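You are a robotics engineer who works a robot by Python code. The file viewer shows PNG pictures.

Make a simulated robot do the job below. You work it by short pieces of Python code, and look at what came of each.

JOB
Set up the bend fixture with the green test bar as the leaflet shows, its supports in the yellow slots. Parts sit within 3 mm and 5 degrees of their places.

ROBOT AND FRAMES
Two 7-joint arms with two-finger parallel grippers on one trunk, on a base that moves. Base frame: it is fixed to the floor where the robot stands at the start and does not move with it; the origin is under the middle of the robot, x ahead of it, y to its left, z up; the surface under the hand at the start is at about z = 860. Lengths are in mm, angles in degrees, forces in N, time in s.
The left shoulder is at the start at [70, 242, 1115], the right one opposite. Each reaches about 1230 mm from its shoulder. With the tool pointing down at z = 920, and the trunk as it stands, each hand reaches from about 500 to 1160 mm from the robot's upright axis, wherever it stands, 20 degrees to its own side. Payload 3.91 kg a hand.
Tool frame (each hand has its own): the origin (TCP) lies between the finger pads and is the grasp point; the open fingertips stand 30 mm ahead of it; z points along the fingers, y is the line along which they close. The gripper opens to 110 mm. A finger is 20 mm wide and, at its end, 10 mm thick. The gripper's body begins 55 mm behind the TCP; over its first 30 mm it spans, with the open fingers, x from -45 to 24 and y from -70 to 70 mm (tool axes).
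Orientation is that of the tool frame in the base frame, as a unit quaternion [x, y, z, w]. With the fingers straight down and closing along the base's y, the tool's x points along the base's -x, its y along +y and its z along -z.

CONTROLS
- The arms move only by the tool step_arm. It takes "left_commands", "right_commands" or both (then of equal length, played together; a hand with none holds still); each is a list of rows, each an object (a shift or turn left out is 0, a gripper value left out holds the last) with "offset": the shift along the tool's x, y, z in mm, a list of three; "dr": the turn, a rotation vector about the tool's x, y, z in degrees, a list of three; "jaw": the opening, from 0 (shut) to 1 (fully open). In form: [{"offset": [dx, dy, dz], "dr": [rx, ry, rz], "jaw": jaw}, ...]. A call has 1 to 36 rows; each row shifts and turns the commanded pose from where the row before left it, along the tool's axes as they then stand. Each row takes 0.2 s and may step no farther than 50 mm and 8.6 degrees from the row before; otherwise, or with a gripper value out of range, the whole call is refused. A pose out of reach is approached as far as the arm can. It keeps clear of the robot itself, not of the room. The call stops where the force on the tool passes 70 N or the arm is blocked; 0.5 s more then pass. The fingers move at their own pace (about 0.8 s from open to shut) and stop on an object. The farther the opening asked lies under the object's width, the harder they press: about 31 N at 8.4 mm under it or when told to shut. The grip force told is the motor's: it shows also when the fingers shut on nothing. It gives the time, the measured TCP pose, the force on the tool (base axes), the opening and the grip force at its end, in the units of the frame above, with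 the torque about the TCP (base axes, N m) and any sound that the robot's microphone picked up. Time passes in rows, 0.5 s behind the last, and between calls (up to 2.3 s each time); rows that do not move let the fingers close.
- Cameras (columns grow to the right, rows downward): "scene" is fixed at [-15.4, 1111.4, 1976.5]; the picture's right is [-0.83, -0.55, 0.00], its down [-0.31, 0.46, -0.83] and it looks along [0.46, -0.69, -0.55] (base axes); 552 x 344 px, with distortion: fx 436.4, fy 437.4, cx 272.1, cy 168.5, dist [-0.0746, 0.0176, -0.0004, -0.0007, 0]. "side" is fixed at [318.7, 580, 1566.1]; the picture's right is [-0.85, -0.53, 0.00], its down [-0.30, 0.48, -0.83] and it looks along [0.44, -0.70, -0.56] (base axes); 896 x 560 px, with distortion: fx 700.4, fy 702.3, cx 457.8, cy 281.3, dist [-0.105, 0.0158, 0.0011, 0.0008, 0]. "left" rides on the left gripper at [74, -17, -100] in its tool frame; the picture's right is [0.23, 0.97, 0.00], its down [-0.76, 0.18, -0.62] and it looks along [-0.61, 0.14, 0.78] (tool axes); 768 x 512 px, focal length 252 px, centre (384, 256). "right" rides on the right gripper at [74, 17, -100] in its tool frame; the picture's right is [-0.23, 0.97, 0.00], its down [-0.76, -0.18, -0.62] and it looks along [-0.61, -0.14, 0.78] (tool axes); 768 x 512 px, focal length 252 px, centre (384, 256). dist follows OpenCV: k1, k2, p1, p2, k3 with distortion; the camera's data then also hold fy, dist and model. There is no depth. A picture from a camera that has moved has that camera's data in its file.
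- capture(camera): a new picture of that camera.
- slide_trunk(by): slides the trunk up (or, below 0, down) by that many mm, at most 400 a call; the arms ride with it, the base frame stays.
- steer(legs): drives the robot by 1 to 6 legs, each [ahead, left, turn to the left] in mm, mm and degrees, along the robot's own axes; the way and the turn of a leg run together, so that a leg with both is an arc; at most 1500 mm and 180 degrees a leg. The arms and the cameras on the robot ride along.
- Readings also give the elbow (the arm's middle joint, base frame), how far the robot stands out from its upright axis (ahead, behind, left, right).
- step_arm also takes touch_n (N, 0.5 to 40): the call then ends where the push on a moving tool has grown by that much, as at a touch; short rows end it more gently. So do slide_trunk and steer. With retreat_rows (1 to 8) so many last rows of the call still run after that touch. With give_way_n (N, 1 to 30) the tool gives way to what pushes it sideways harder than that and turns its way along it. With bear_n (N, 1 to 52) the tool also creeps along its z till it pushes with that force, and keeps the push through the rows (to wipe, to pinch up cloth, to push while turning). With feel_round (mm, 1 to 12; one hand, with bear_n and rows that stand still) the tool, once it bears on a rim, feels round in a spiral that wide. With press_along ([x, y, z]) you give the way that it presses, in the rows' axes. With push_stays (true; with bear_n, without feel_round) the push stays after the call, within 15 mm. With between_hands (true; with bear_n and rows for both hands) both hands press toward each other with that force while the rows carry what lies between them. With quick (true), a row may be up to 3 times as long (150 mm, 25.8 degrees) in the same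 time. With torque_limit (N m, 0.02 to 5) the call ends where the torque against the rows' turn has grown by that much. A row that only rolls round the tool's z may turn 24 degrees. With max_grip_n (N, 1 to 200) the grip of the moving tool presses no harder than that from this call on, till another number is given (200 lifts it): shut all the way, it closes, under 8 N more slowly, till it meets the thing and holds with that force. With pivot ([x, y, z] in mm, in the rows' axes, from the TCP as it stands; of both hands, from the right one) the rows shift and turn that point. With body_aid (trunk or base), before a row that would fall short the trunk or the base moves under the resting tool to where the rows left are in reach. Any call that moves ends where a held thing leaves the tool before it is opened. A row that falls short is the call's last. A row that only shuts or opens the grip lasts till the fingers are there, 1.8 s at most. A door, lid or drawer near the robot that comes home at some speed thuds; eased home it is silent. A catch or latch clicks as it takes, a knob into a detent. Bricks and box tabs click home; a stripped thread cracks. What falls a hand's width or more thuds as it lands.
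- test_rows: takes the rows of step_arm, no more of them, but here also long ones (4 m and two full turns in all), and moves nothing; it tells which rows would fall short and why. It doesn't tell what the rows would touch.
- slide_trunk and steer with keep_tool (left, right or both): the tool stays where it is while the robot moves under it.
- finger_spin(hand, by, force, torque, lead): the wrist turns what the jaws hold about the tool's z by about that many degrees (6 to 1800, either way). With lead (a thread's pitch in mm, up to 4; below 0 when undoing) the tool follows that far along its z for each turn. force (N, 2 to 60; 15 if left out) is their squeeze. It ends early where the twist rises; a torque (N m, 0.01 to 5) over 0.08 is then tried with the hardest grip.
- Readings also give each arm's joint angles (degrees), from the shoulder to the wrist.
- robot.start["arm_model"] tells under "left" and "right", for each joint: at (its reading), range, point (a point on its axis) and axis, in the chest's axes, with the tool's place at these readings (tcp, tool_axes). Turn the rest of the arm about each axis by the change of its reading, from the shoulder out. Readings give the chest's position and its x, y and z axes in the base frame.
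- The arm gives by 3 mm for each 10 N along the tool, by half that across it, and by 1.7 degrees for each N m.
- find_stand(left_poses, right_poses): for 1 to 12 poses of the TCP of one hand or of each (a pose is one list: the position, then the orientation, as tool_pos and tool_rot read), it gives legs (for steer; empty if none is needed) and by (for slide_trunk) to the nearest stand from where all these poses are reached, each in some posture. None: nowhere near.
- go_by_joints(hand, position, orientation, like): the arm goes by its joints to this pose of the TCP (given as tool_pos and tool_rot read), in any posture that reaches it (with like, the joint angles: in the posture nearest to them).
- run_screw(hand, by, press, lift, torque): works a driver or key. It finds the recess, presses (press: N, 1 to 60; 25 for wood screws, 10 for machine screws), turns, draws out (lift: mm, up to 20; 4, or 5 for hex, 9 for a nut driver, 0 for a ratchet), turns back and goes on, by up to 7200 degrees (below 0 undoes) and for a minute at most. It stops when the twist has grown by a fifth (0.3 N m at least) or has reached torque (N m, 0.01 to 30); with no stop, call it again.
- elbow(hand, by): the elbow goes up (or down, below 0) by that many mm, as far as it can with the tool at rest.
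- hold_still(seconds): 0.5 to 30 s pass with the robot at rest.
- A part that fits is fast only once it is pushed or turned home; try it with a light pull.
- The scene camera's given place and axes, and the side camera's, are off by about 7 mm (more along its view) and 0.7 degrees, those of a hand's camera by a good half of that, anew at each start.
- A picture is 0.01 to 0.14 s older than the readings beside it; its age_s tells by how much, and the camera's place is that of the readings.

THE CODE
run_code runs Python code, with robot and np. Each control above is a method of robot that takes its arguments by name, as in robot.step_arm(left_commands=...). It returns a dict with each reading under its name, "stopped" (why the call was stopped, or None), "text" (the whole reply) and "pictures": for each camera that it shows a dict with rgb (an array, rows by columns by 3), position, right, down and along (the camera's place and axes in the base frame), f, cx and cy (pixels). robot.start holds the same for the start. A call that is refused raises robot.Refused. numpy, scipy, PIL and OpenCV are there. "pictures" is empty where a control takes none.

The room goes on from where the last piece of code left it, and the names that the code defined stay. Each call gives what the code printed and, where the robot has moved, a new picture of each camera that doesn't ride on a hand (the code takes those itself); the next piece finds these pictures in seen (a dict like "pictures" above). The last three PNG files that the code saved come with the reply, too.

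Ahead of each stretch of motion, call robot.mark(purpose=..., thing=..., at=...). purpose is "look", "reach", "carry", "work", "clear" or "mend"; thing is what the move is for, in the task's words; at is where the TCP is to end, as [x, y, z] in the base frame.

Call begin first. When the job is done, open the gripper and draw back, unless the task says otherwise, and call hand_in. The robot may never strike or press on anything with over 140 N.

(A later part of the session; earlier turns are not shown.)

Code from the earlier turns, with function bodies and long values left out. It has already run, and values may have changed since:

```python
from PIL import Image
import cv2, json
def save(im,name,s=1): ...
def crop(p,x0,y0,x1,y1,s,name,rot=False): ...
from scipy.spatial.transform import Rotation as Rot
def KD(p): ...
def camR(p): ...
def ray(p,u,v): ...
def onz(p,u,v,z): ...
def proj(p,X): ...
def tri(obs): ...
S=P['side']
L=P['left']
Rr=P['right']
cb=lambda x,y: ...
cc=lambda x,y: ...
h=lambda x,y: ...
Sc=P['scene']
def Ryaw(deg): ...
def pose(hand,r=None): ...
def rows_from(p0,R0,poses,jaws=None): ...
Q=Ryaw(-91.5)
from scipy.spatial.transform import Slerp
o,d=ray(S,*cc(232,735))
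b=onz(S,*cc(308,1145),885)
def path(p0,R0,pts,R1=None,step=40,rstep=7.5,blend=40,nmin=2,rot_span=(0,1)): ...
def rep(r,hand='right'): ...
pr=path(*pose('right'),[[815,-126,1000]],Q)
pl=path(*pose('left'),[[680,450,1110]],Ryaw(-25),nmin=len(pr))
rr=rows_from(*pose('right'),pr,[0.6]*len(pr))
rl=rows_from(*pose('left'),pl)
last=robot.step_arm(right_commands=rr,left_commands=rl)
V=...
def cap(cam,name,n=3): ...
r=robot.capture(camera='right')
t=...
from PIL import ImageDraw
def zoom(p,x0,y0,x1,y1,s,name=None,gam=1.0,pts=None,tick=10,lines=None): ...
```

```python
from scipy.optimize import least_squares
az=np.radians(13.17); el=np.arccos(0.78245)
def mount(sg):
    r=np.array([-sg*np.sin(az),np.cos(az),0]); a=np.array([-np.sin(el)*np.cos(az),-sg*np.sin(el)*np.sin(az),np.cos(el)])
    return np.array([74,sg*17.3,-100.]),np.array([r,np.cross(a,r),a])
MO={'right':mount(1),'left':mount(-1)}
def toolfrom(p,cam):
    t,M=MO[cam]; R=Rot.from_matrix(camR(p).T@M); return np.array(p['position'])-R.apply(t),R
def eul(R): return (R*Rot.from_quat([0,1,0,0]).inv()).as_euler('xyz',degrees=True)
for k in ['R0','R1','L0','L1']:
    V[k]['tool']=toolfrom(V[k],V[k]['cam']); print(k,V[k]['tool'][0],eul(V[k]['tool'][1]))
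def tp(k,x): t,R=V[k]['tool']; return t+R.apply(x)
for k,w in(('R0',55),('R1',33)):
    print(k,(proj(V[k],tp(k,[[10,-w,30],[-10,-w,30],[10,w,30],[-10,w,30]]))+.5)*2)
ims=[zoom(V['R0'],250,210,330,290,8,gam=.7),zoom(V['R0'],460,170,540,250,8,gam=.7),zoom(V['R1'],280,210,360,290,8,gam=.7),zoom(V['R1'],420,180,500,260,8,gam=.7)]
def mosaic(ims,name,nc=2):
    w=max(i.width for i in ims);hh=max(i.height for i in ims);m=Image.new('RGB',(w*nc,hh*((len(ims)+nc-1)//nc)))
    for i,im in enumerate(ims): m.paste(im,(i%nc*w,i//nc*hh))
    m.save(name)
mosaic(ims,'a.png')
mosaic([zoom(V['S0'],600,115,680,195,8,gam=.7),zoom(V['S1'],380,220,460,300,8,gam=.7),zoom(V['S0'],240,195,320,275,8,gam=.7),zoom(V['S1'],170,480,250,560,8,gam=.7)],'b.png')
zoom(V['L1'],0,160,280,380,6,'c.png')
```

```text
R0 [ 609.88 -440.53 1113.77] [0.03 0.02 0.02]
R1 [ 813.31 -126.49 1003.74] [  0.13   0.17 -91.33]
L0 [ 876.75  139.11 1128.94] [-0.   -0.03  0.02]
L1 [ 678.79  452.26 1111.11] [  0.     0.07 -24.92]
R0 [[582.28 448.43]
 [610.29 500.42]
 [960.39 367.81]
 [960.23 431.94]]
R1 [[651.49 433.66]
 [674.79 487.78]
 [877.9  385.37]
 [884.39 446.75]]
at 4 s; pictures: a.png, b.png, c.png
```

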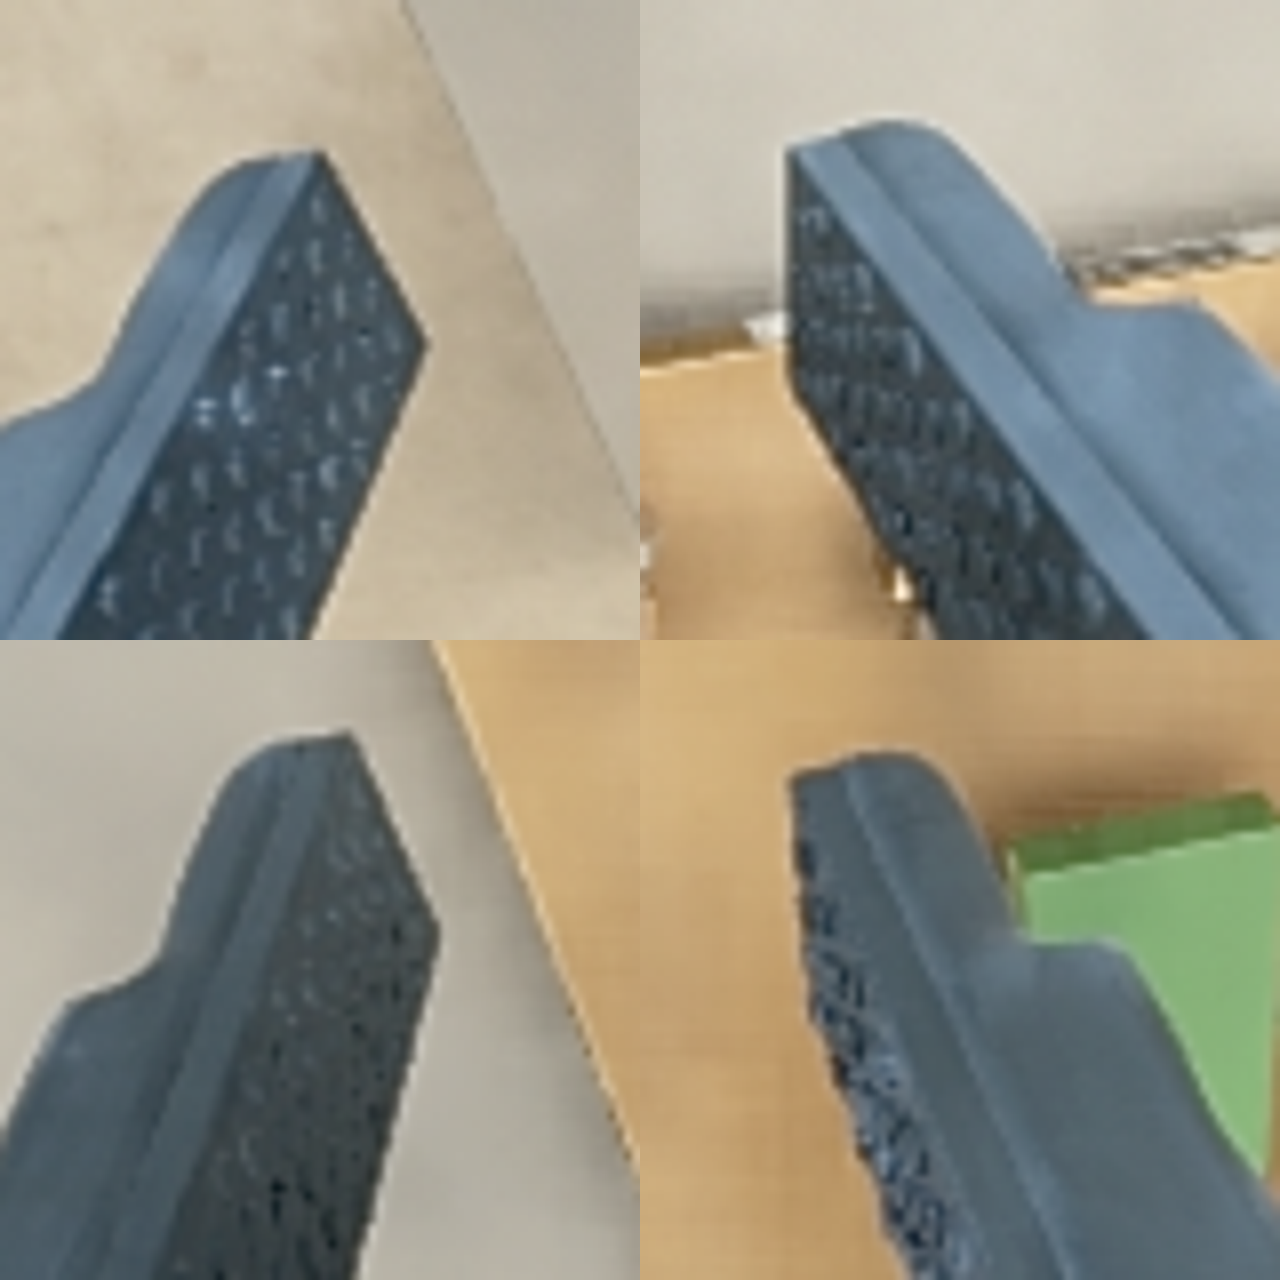

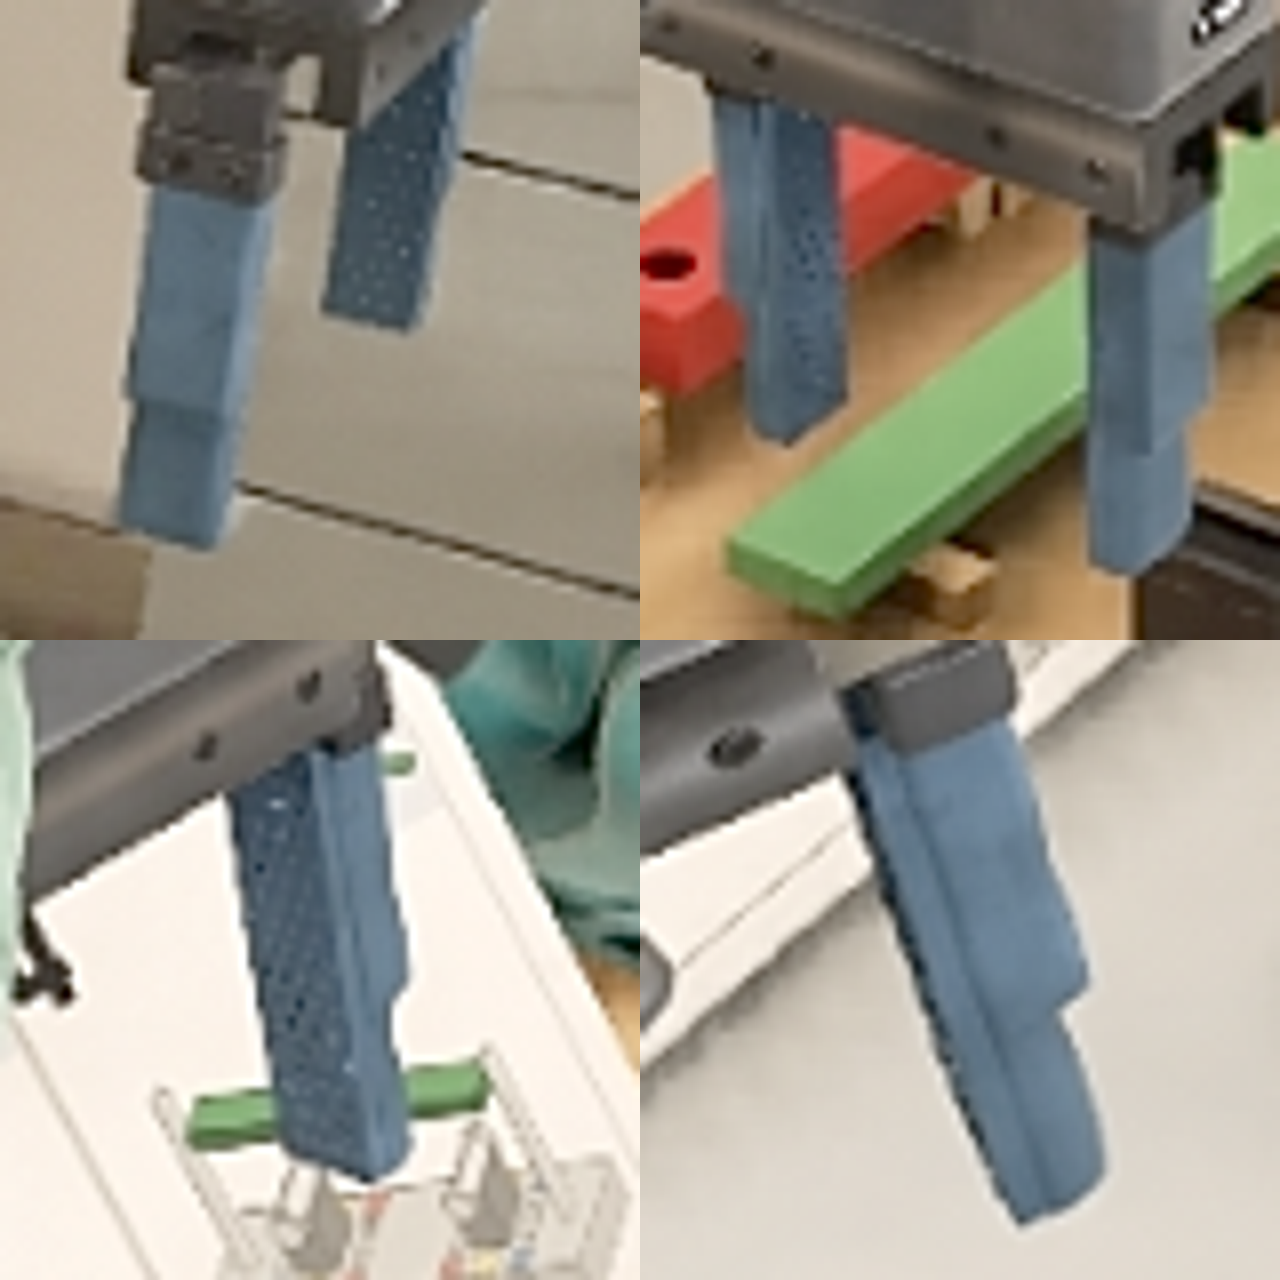

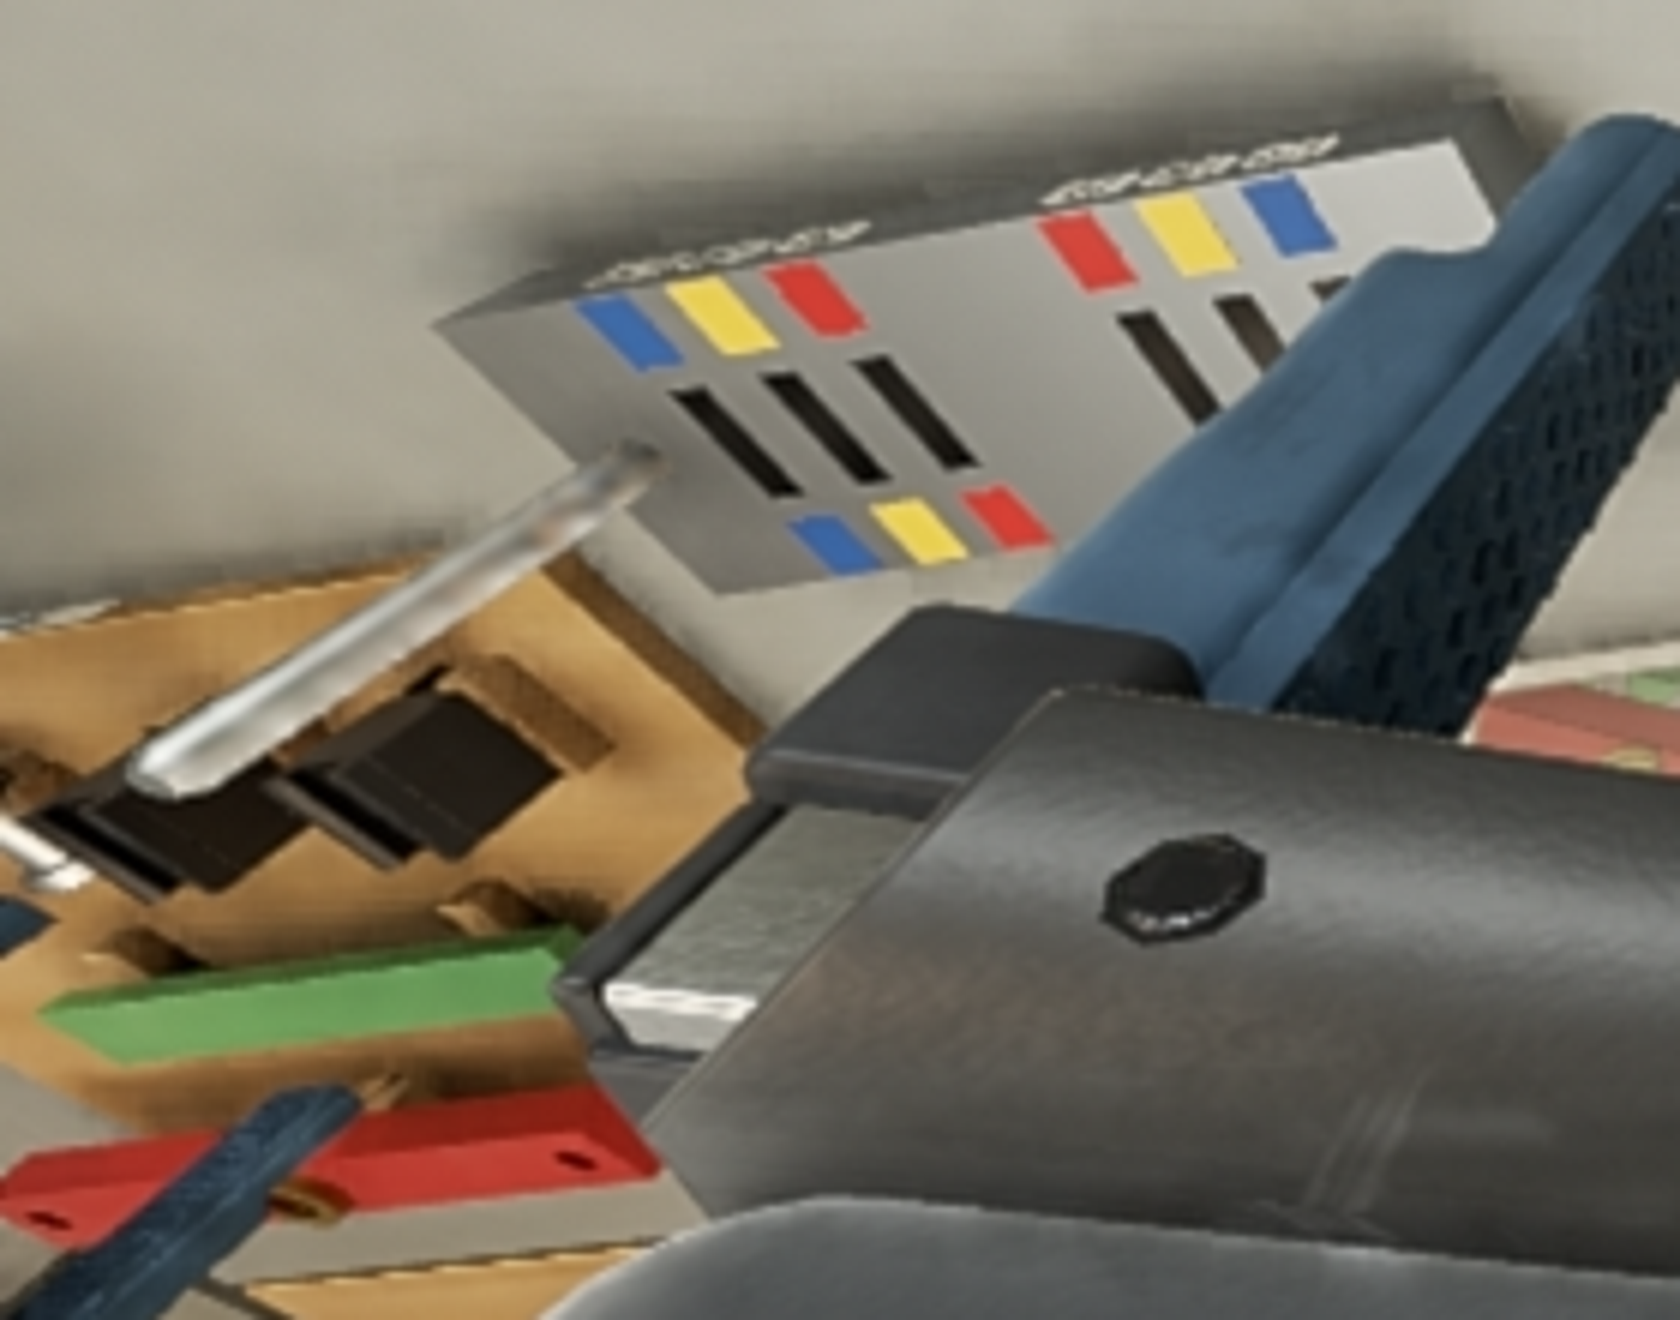

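```python
PAR={}   # name: [value, prior mean, prior sigma]
def par(n,v,s=1e3): PAR[n]=[float(v),float(v),s]
for c,(st,sr) in dict(side=(7,.7),left=(4,.45),right=(4,.45)).items():
    for i in range(3): par(f'{c}_t{i}',0,st); par(f'{c}_r{i}',0,sr)
def corr(k,g=None):
    g=g or G; p=V[k] if isinstance(k,str) else k; c=p['cam']; M=camR(p)
    U,_,Vt=np.linalg.svd(M); M=U@Vt
    M2=Rot.from_rotvec([g[f'{c}_r{i}'] for i in range(3)],degrees=True).as_matrix()@M
    return dict(p,position=np.array(p['position'])+M.T@np.array([g[f'{c}_t{i}'] for i in range(3)]),right=M2[0],down=M2[1],along=M2[2])
def body(n,x,y,z,yaw):
    par(n+'x',x);par(n+'y',y);par(n+'z',z);par(n+'a',yaw,10)
def loc(g,n,x,y,z):
    a=np.radians(g[n+'a']);c,s=np.cos(a),np.sin(a)
    return np.array([g[n+'x']+c*x-s*y,g[n+'y']+s*x+c*y,g[n+'z']+z])
def box(n,d,sx,sy,sz=0): return lambda g:loc(g,n,sx*g[d+'W']/2,sy*g[d+'L']/2,-sz*g[d+'H'])
def dims(d,W,Ln,H): par(d+'W',W,20);par(d+'L',Ln,20);par(d+'H',H,20)
body('F',747,123,885,-1.4);dims('F',86,262,25);par('px',33);par('post',113);par('slW',36,5);par('slL',11,5)
body('A',816,-126,920,0);body('B',814,-200,920,-1);dims('S',35,26,38)
body('G',900,-260,900,-1.5);dims('G',26,200,10)
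body('R',970,-330,925,-1.5);dims('R',28,260,20)
body('T',890,-275,868,-1.5);dims('T',260,400,10)
par('fw',9.5,1);par('fz',30,0.5)
def free(n,X):
    for i in range(3): par(f'{n}_{i}',X[i])
    return lambda g:np.array([g[f'{n}_{i}'] for i in range(3)])
OBS=[]
def ob(k,fn,uv,s=0.5,name=''): OBS.append((k,fn,np.array(uv,float),s,name))
Z=lambda x0,y0,s,ox=0,oy=0:(lambda x,y:(x0+(x-ox)/s-.5,y0+(y-oy)/s-.5))
def boxobs(k,z,n,d,dd,s=0.5):
    for key,uv in dd.items(): ob(k,box(n,d,*key),z(*uv),s,n+str(key))
a=Z(290,100,5);b=Z(520,160,10);c=Z(385,260,10);l1=Z(0,160,6)
boxobs('R1',a,'A','S',{(-1,1):(272,385),(1,1):(503,333),(1,-1):(535,492),(-1,-1):(320,538),(-1,1,1):(295,315),(1,1,1):(497,268)})
boxobs('R1',a,'B','S',{(-1,1):(405,795),(1,1):(590,760),(1,-1):(610,858),(-1,-1):(436,889),(-1,1,1):(410,695),(1,1,1):(576,663)})
boxobs('R1',a,'G','G',{(1,1):(1055,514),(-1,1):(890,548),(1,1,1):(1037,495)})
boxobs('R1',a,'R','R',{(-1,1):(1309,701),(1,1):(1494,667),(-1,1,1):(1257,647),(1,1,1):(1432,616)})
hole=lambda sg:(lambda g:loc(g,'R',0,sg*g['post'],0))
ob('R1',hole(1),a(1383,751),.3,'hole')
boxobs('R1',a,'T','T',{(-1,1):(57,110)});boxobs('R1',h,'T','T',{(1,1):(1353,48)});boxobs('R1',h,'F','F',{(-1,-1):(294,77)})
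boxobs('R0',b,'T','T',{(-1,1):(1385,220)});boxobs('R0',h,'T','T',{(-1,-1):(767,458)});boxobs('R0',h,'F','F',{(1,-1):(1445,372),(-1,-1):(1493,228)},1)
boxobs('R0',b,'A','S',{(-1,1):(1283,628),(-1,-1):(1075,665),(1,-1):(993,868),(-1,1,1):(1085,510),(-1,-1,1):(905,543),(1,-1,1):(832,735)})
boxobs('R0',b,'B','S',{(-1,1):(652,726),(-1,-1):(455,757),(-1,-1,1):(335,637),(-1,1,1):(505,610)})
boxobs('S0',c,'T','T',{(-1,1):(495,1063),(-1,1,1):(492,1108)});boxobs('S0',cb,'T','T',{(-1,-1):(1297,408)})
boxobs('S0',c,'A','S',{(1,1):(267,520),(-1,1):(458,603),(-1,-1):(552,517),(1,-1):(362,440),(1,1,1):(277,695),(-1,1,1):(460,778)})
boxobs('S0',c,'B','S',{(1,1):(562,272),(-1,1):(750,345),(-1,-1):(835,268),(1,-1):(650,197)})
boxobs('S0',c,'G','G',{(1,1):(57,277),(-1,1):(197,333),(-1,1,1):(200,378)});boxobs('S0',cb,'G','G',{(1,-1):(703,338),(-1,-1):(779,365)})
boxobs('S0',cb,'R','R',{(1,1):(184,447),(-1,1):(270,483),(-1,1,1):(274,540),(-1,-1):(756,130),(1,-1):(673,103)})
ob('S0',hole(1),cb(260,437),.3,'hole');ob('S0',hole(-1),cb(686,134),.3,'hole')
boxobs('S0',cc,'F','F',{(1,1):(90,1103),(-1,1):(411,1313),(-1,-1):(1187,500),(1,-1):(893,357),(-1,1,1):(420,1395)})
boxobs('L1',l1,'F','F',{(-1,-1):(433,326),(1,-1):(717,595),(-1,1):(1452,139)})
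boxobs('L1',l1,'G','G',{(-1,-1):(38,1015),(1,-1):(125,1066)},.8)
ob('L1',hole(1),l1(577,1160),.4,'hole');ob('L1',hole(-1),l1(48,1219),.4,'hole');ob('L0',hole(1),h(107,283),.5,'hole')
boxobs('L0',h,'F','F',{(1,1):(1021,128)});boxobs('L0',h,'G','G',{(1,1):(201,194)},.8)
tc=free('tc',[550,-586,860]);ob('S0',tc,h(1354,516),1,'tc');ob('R0',tc,h(510,211),1,'tc')
ball=free('ball',[806,-439,885]);ob('S0',ball,cb(1101,372),.5,'ball');ob('R0',ball,h(823,511),.5,'ball')
def tip(k,sx,y): return lambda g:tp(k,[sx*g['fw'],y,g['fz']])
ob('R0',tip('R0',1,-55),Z(250,210,8)(323,151),.4,'tip');ob('R0',tip('R0',-1,-55),Z(250,210,8)(429,344),.4,'tip')
ob('R0',tip('R0',1,55),Z(460,170,8,640)(787,149),.4,'tip');ob('R0',tip('R0',-1,55),Z(460,170,8,640)(789,385),.6,'tip')
ob('R1',tip('R1',1,-33),Z(280,210,8,0,640)(351,731),.4,'tip');ob('R1',tip('R1',-1,-33),Z(280,210,8,0,640)(441,932),.4,'tip')
ob('R1',tip('R1',1,33),Z(420,180,8,640,640)(788,777),.4,'tip')
ob('S0',tip('R0',-1,-55),Z(600,115,8)(321,311),.5,'tip');ob('S0',tip('R0',1,-55),Z(600,115,8)(409,334),.5,'tip')
ob('S0',tip('R1',1,33),Z(380,220,8,640)(787,447),.5,'tip');ob('S0',tip('R1',-1,33),Z(380,220,8,640)(848,402),.5,'tip')
ob('S0',tip('L0',1,-55),Z(240,195,8,0,640)(374,1185),.7,'tip');ob('S0',tip('L1',1,-55),Z(170,480,8,640,640)(1022,1228),.7,'tip')
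ob('L0',tip('L0',1,-55),h(571,364),.7,'tip');ob('L0',tip('L0',1,55),h(962,447),.7,'tip');ob('L0',tip('L0',-1,55),h(934,496),.7,'tip')
def blob(k,uv,r=14):
    im=V[k]['rgb'].astype(float);u,v=int(round(uv[0])),int(round(uv[1]));x0,y0=max(u-r,0),max(v-r,0)
    w=cv2.resize(im[y0:v+r+1,x0:u+r+1],None,fx=6,fy=6,interpolation=cv2.INTER_CUBIC)
    ch=w-w.mean(2,keepdims=True);c0=im[v,u]-im[v,u].mean()
    m=((ch@c0)/(c0@c0)>.5).astype(np.uint8);n,lab=cv2.connectedComponents(m);ys,xs=np.nonzero(lab==lab[(v-y0)*6+3,(u-x0)*6+3])
    return x0+(xs.mean()+.5)/6-.5,y0+(ys.mean()+.5)/6-.5
patch=lambda sx,y:(lambda g:loc(g,'F',sx*g['px'],y,0))
for (sx,y),uv in {(1,-85):(808,485),(1,-60):(740,550),(1,-35):(667,618),(1,35):(452,819),(1,60):(371,896),(-1,-85):(1038,598),(-1,-60):(970,668),(-1,-35):(900,741),(-1,35):(690,955),(-1,60):(610,1038),(-1,85):(527,1124)}.items(): ob('S0',patch(sx,y),blob('S0',cc(*uv)),.2,'patch')
for (sx,y),uv in {(1,-85):(835,545),(1,-60):(920,531),(1,-35):(1007,517),(-1,-85):(628,333),(-1,-60):(722,316),(-1,-35):(816,300),(-1,35):(1088,252),(-1,60):(1187,234),(-1,85):(1288,215)}.items(): ob('L1',patch(sx,y),blob('L1',l1(*uv)),.25,'patch')
for (sx,y),uv in {(1,35):(862,41),(1,60):(908,58),(1,85):(955,75)}.items(): ob('L0',patch(sx,y),blob('L0',h(*uv),20),.4,'patch')
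def solve(show=1.0):
    global G,SD
    names=list(PAR); keys=sorted({o[0] for o in OBS}); by={k:[o for o in OBS if o[0]==k] for k in keys}
    m=np.array([PAR[n][1] for n in names]);sg=np.array([PAR[n][2] for n in names])
    def res(x,verbose=False):
        g=dict(zip(names,x));out=[]
        for k in keys:
            e=proj(corr(k,g),[o[1](g) for o in by[k]])-np.array([o[2] for o in by[k]])
            if verbose:
                print(k,'rms %.2f'%np.sqrt((e**2).mean()),[(o[4],np.round(ee,1).tolist()) for o,ee in zip(by[k],e) if abs(ee).max()>show])
            out.append((e/np.array([o[3] for o in by[k]])[:,None]).ravel())
        return np.concatenate(out+[(x-m)/sg])
    s=least_squares(res,[PAR[n][0] for n in names],loss='soft_l1',f_scale=2,x_scale='jac')
    for n,v in zip(names,s.x): PAR[n][0]=v
    G=dict(zip(names,s.x));SD=dict(zip(names,np.sqrt(np.diag(np.linalg.inv(s.jac.T@s.jac)))));res(s.x,True)
    print(' '.join(f'{n}={G[n]:.2f}({SD[n]:.2f})' for n in names))
solve()
```

```text
L0 rms 0.48 [('hole', [-0.0, -1.1])]
L1 rms 0.28 []
R0 rms 3.13 [('F(-1, -1)', [19.3, 4.0])]
R1 rms 0.33 [('tip', [1.2, 0.1]), ('tip', [-1.2, 0.1])]
S0 rms 0.36 [('tip', [0.6, -1.0]), ('tip', [-1.5, -0.2]), ('tip', [-1.5, 0.5])]
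side_t0=-5.39(1.52) side_r0=0.09(0.08) side_t1=4.61(1.49) side_r1=-0.81(0.08) side_t2=3.18(1.08) side_r2=0.20(0.07) left_t0=-0.86(0.33) left_r0=-0.52(0.08) left_t1=1.53(0.47) left_r1=-0.19(0.05) left_t2=5.26(0.61) left_r2=-0.07(0.05) right_t0=0.07(0.24) right_r0=-0.80(0.12) right_t1=0.18(0.47) right_r1=-0.23(0.05) right_t2=-0.34(0.50) right_r2=-0.28(0.06) Fx=733.95(0.23) Fy=126.32(0.28) Fz=887.54(0.59) Fa=-1.90(0.06) FW=83.53(0.42) FL=260.68(0.47) FH=26.05(1.04) px=31.96(0.08) post=113.44(0.60) slW=36.00(5.00) slL=11.00(5.00) Ax=804.40(0.19) Ay=-125.17(0.23) Az=917.28(0.70) Aa=-1.80(0.39) Bx=801.62(0.21) By=-205.10(0.30) Bz=917.15(0.69) Ba=-1.70(0.54) SW=35.37(0.23) SL=25.14(0.26) SH=33.81(0.40) Gx=894.88(0.70) Gy=-281.10(1.31) Gz=888.86(1.24) Ga=-1.61(0.26) GW=29.65(0.47) GL=201.41(1.49) GH=8.85(0.79) Rx=965.85(0.87) Ry=-351.99(1.45) Rz=906.88(1.22) Ra=-1.71(0.18) RW=32.62(0.44) RL=258.68(1.40) RH=19.53(0.54) Tx=888.78(0.37) Ty=-277.77(0.45) Tz=868.99(0.85) Ta=-2.09(0.09) TW=278.81(0.85) TL=398.03(0.86) TH=9.90(1.18) fw=9.33(0.11) fz=29.95(0.49) tc_0=541.19(1.03) tc_1=-584.29(2.33) tc_2=857.48(3.35) ball_0=792.83(1.09) ball_1=-435.66(0.86) ball_2=885.40(1.44)
at 4 s; pictures: none, as the robot has not moved
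```

```python
OBS[:]=[o for o in OBS if not(o[0]=='R0' and o[4]=='F(-1, -1)')]
def now(): return toolfrom(robot.capture(camera='right')['pictures']['right'],'right')
def go(pts,R1=None,jaw=None,tail=(),head=(),step=40,blend=40,nmin=2,**kw):
    global last
    p0,R0=now(); ps=path(p0,R0,pts,R1,step=step,blend=blend,nmin=nmin)
    jw=jaw(len(ps)) if callable(jaw) else [jaw]*len(ps)
    last=robot.step_arm(right_commands=list(head)+rows_from(p0,R0,ps,jw)+list(tail),**kw)
    st(); return last
def st():
    p,R=now(); r=last
    print('t',r['time'],'stop',r['stopped'],'pos',p,'eul',eul(R),'F',r['right_ft_force'],'T',r['right_wrist_torque'],'open',r['right_opening'],'grip',r['right_grasp_force'])
    for k in r:
        if k not in robot.start and 'joints allow' not in k: print('  ',k,r[k])
Q=Ryaw(-1.9)
robot.mark(purpose='reach',thing='first support',at=[804.4,-125.2,928])
go([[804.4,-125.3,965],[804.4,-125.2,928]],Q,step=25)
cap('right','R2'); save(V['R2']['rgb'],'a.png',2)
```

```text
t 7.3 stop None pos [ 804.84 -126.13  926.36] eul [-0.08 -0.11 -1.69] F [-0.2, -0.3, -0.2] T [0.01, 0.01, 0.0] open 66.1 grip 0.1
at 7 s; pictures: scene, side, a.png
```

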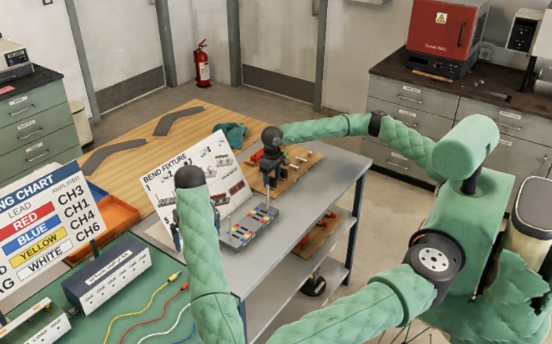

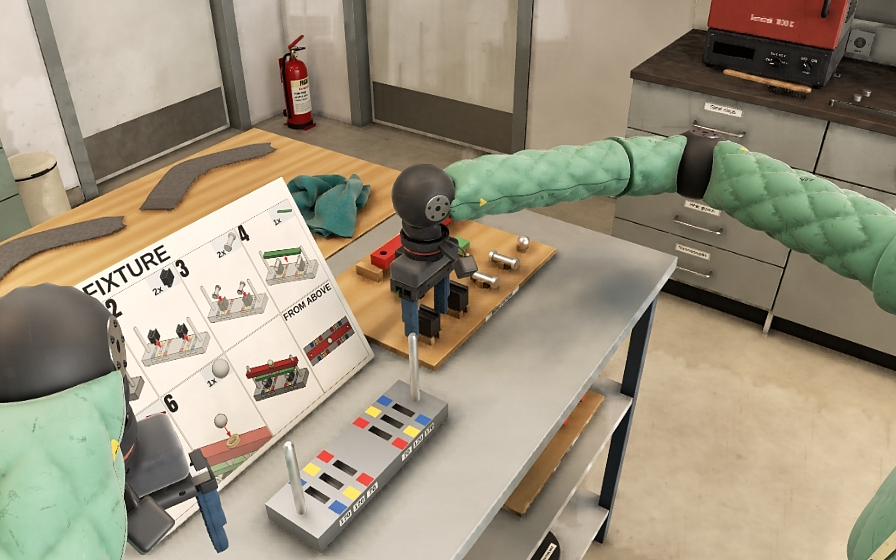

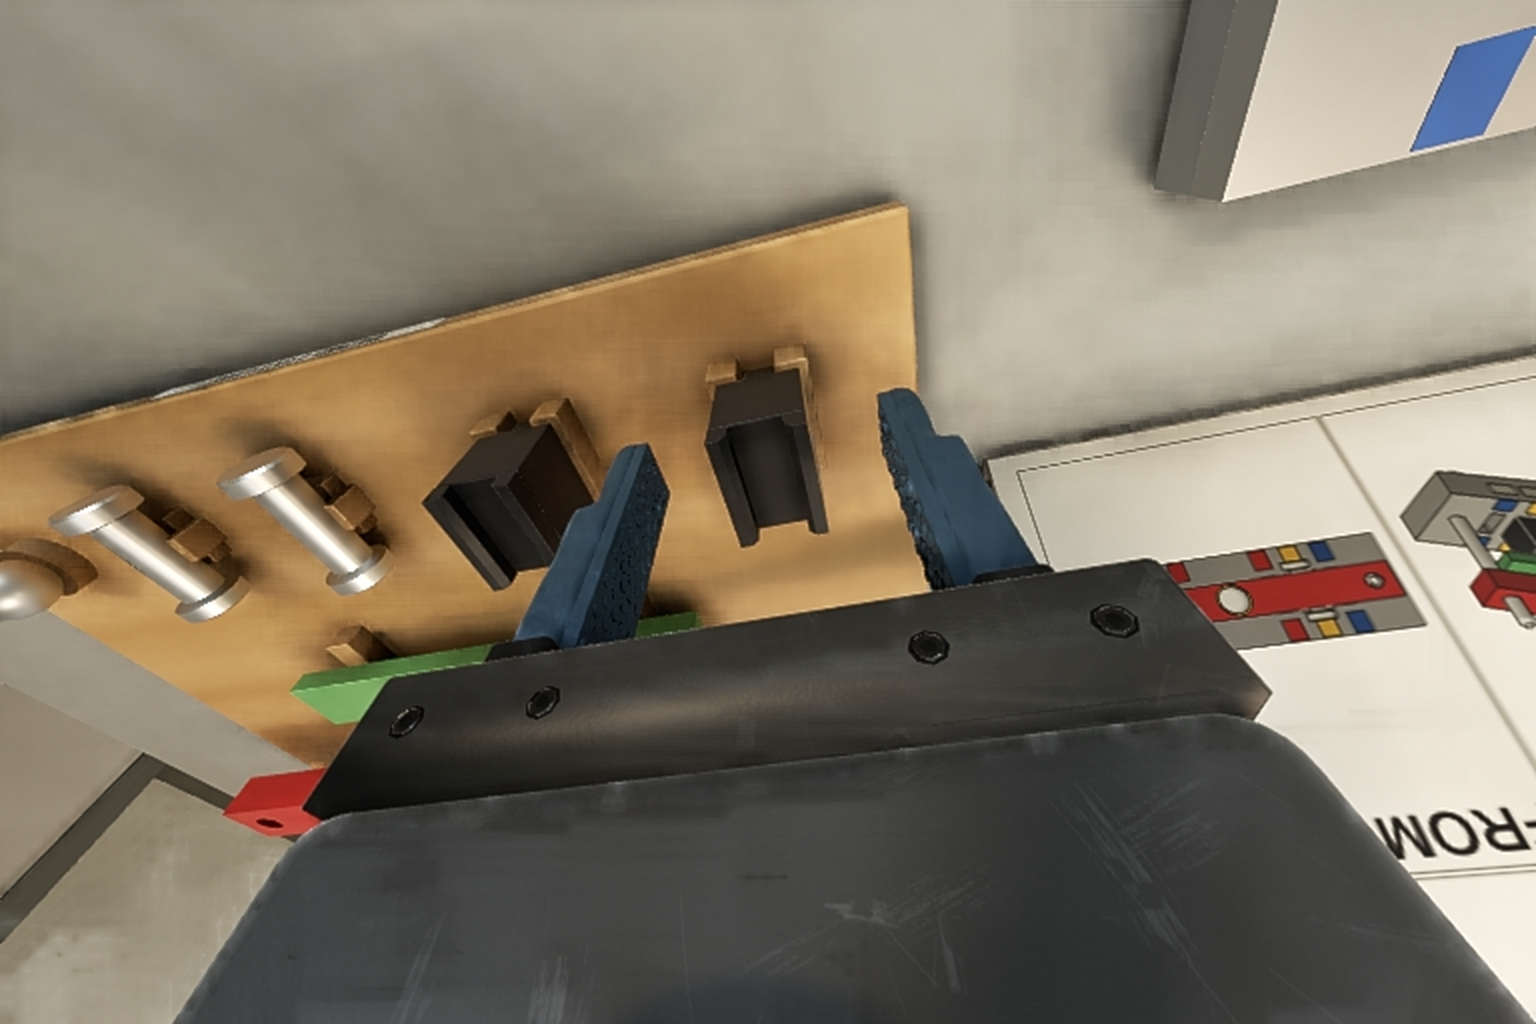

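```python
def cap(cam,name,n=3):
    ps=[robot.capture(camera=cam)['pictures'][cam] for i in range(n)]
    p=dict(ps[-1],cam=cam); p['rgb']=np.mean([x['rgb'] for x in ps],axis=0).round().astype(np.uint8)
    if cam in('left','right'): p['tool']=toolfrom(p,cam)
    V[name]=p; return p
V['R2']['tool']=toolfrom(V['R2'],'right')
def corners(n,d): return [box(n,d,i,j,k)(G) for i in(-1,1) for j in(-1,1) for k in(0,1)]
allc=lambda:sum([corners(*x) for x in [('A','S'),('B','S'),('G','G'),('R','R'),('T','T'),('F','F')]],[])
pp=proj(corr('R2'),allc())
zoom(V['R2'],200,90,470,310,6,'a.png',.6,pp)
zoom(V['R2'],0,200,220,430,6,'b.png',.8,pp)
zoom(V['R2'],560,0,768,120,6,'c.png',.8,pp)
```

```text
at 7 s; pictures: a.png, b.png, c.png
```

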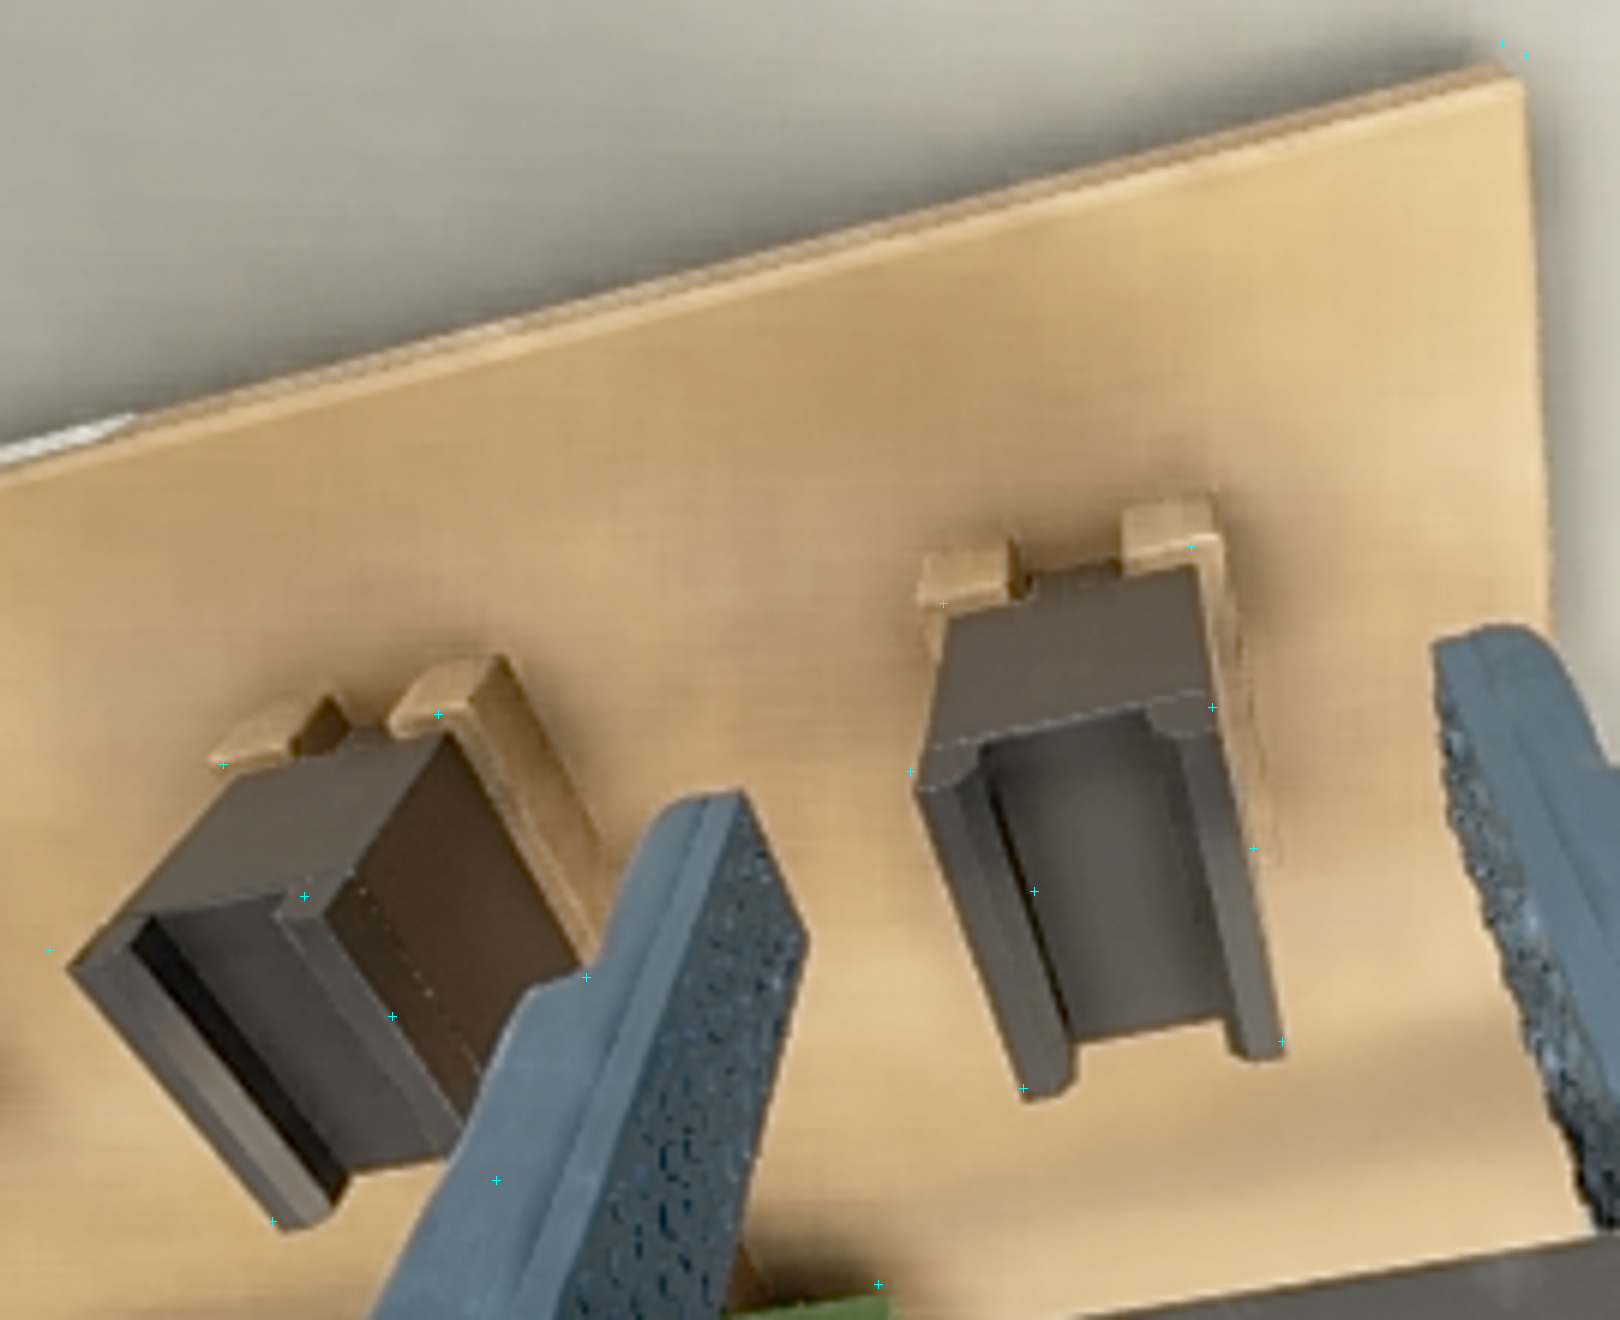

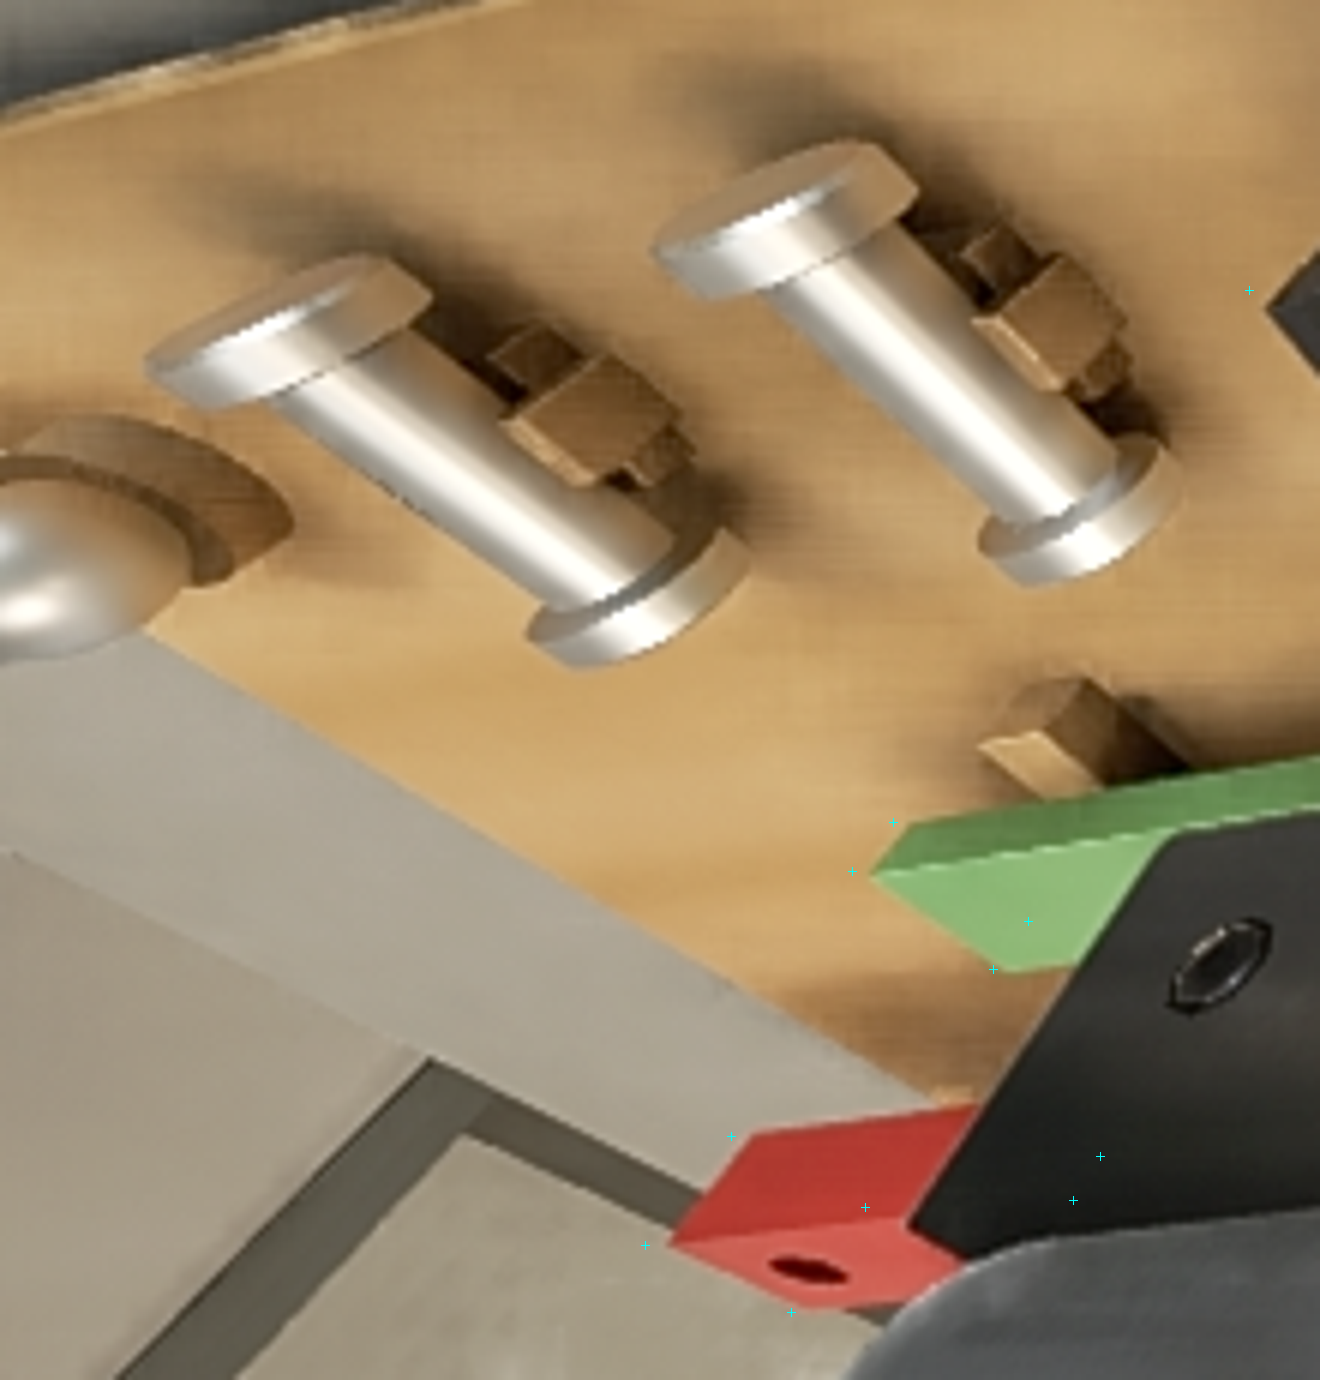

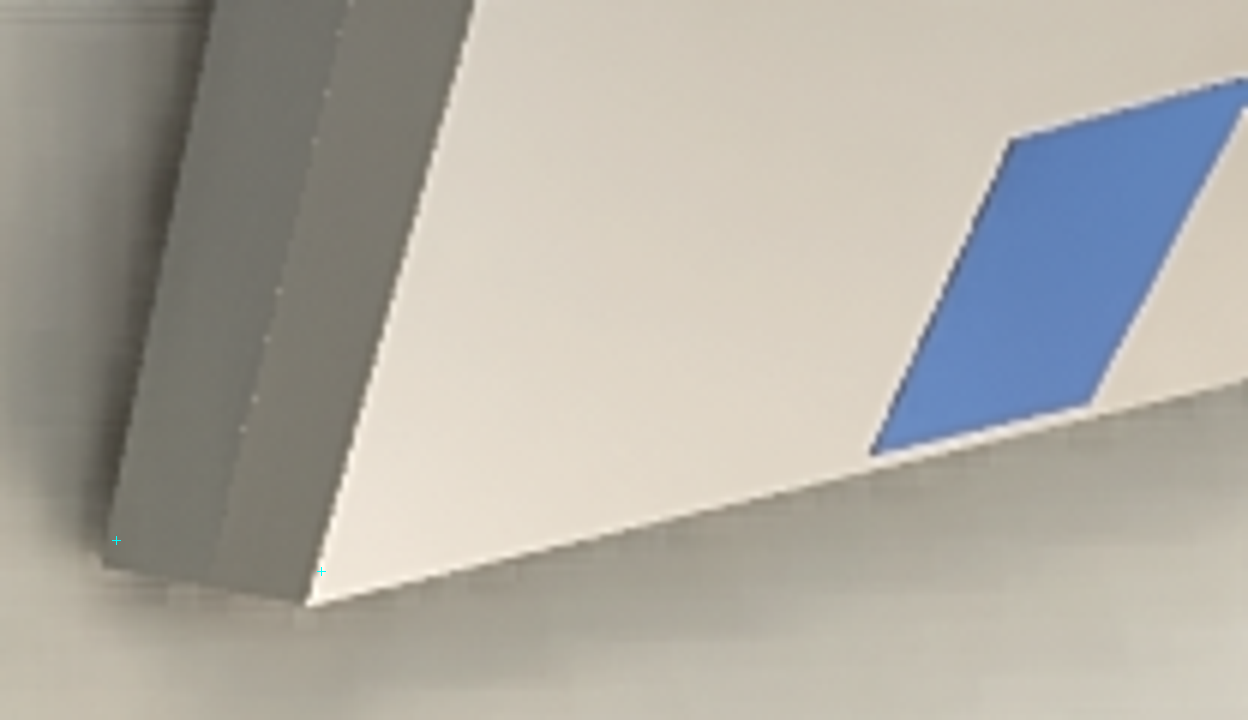

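```python
a=Z(200,90,6);b=Z(0,200,6);c=Z(560,0,6)
boxobs('R2',a,'A','S',{(-1,1):(1220,727),(-1,-1):(917,791),(1,-1):(1025,1105),(1,1):(1286,1055),(-1,1,1):(1198,566),(-1,-1,1):(948,620)})
boxobs('R2',a,'B','S',{(-1,1):(322,913),(-1,-1):(67,967),(1,-1):(283,1233),(-1,1,1):(449,732),(-1,-1,1):(237,780)})
boxobs('R2',a,'T','T',{(-1,1):(1524,80)});boxobs('R2',a,'G','G',{(-1,1,1):(888,1295)})
boxobs('R2',b,'G','G',{(-1,-1):(870,877),(-1,-1,1):(910,825),(1,-1):(1005,975)})
boxobs('R2',b,'R','R',{(-1,-1):(667,1244),(-1,-1,1):(750,1136),(1,-1):(806,1311)});ob('R2',hole(-1),b(809,1270),.3,'hole')
boxobs('R2',c,'F','F',{(1,-1):(307,607),(1,-1,1):(104,567)})
par('pW',19,3);par('pL',17,3)
pc=lambda sx,y,i,j:(lambda g:loc(g,'F',sx*g['px']+i*g['pW']/2,y+j*g['pL']/2,0))
for (i,j),uv in {(1,-1):(870,457),(1,1):(1091,404),(-1,-1):(1010,140)}.items(): ob('R2',pc(1,-85,i,j),c(*uv),.5,'pc')
solve()
```

```text
L0 rms 0.53 [('hole', [-0.8, -1.1])]
L1 rms 0.30 []
R0 rms 0.68 [('F(1, -1)', [-1.3, 0.5]), ('tip', [-2.3, 0.6]), ('tip', [-2.2, 0.8])]
R1 rms 0.50 [('tip', [1.1, 0.3]), ('tip', [-2.6, 0.7])]
R2 rms 0.27 []
S0 rms 0.38 [('tip', [1.3, -0.1]), ('tip', [1.2, -0.3]), ('tip', [-1.1, 0.7]), ('tip', [-1.6, 1.3])]
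side_t0=-3.24(1.43) side_r0=-0.02(0.07) side_t1=5.63(1.45) side_r1=-0.66(0.07) side_t2=3.28(1.00) side_r2=0.05(0.07) left_t0=-0.88(0.34) left_r0=-0.33(0.08) left_t1=1.32(0.49) left_r1=-0.20(0.05) left_t2=4.91(0.58) left_r2=-0.03(0.05) right_t0=0.51(0.20) right_r0=-0.42(0.07) right_t1=-0.85(0.38) right_r1=-0.21(0.04) right_t2=-2.40(0.47) right_r2=-0.26(0.04) Fx=734.81(0.17) Fy=126.41(0.23) Fz=888.59(0.56) Fa=-1.87(0.06) FW=84.04(0.29) FL=260.25(0.33) FH=26.63(0.48) px=32.01(0.07) post=113.17(0.54) slW=36.00(5.00) slL=11.00(5.00) Ax=804.96(0.14) Ay=-124.47(0.12) Az=918.90(0.57) Aa=-1.94(0.26) Bx=802.33(0.15) By=-204.27(0.20) Bz=918.73(0.58) Ba=-1.95(0.34) SW=35.32(0.17) SL=25.25(0.16) SH=33.53(0.27) Gx=895.12(0.52) Gy=-279.06(0.85) Gz=891.74(0.87) Ga=-1.63(0.17) GW=29.31(0.38) GL=200.24(0.99) GH=9.05(0.40) Rx=966.37(0.78) Ry=-350.44(1.23) Rz=909.16(0.95) Ra=-1.59(0.17) RW=32.30(0.38) RL=257.77(1.25) RH=19.51(0.36) Tx=889.23(0.31) Ty=-277.35(0.40) Tz=870.42(0.74) Ta=-2.05(0.07) TW=277.89(0.64) TL=398.05(0.80) TH=10.05(1.14) fw=9.55(0.12) fz=29.96(0.49) tc_0=541.84(0.96) tc_1=-584.70(2.30) tc_2=857.27(3.33) ball_0=794.25(1.06) ball_1=-435.44(0.86) ball_2=886.35(1.38) pW=18.00(0.20) pL=14.33(0.24)
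at 7 s; pictures: none, as the robot has not moved
```

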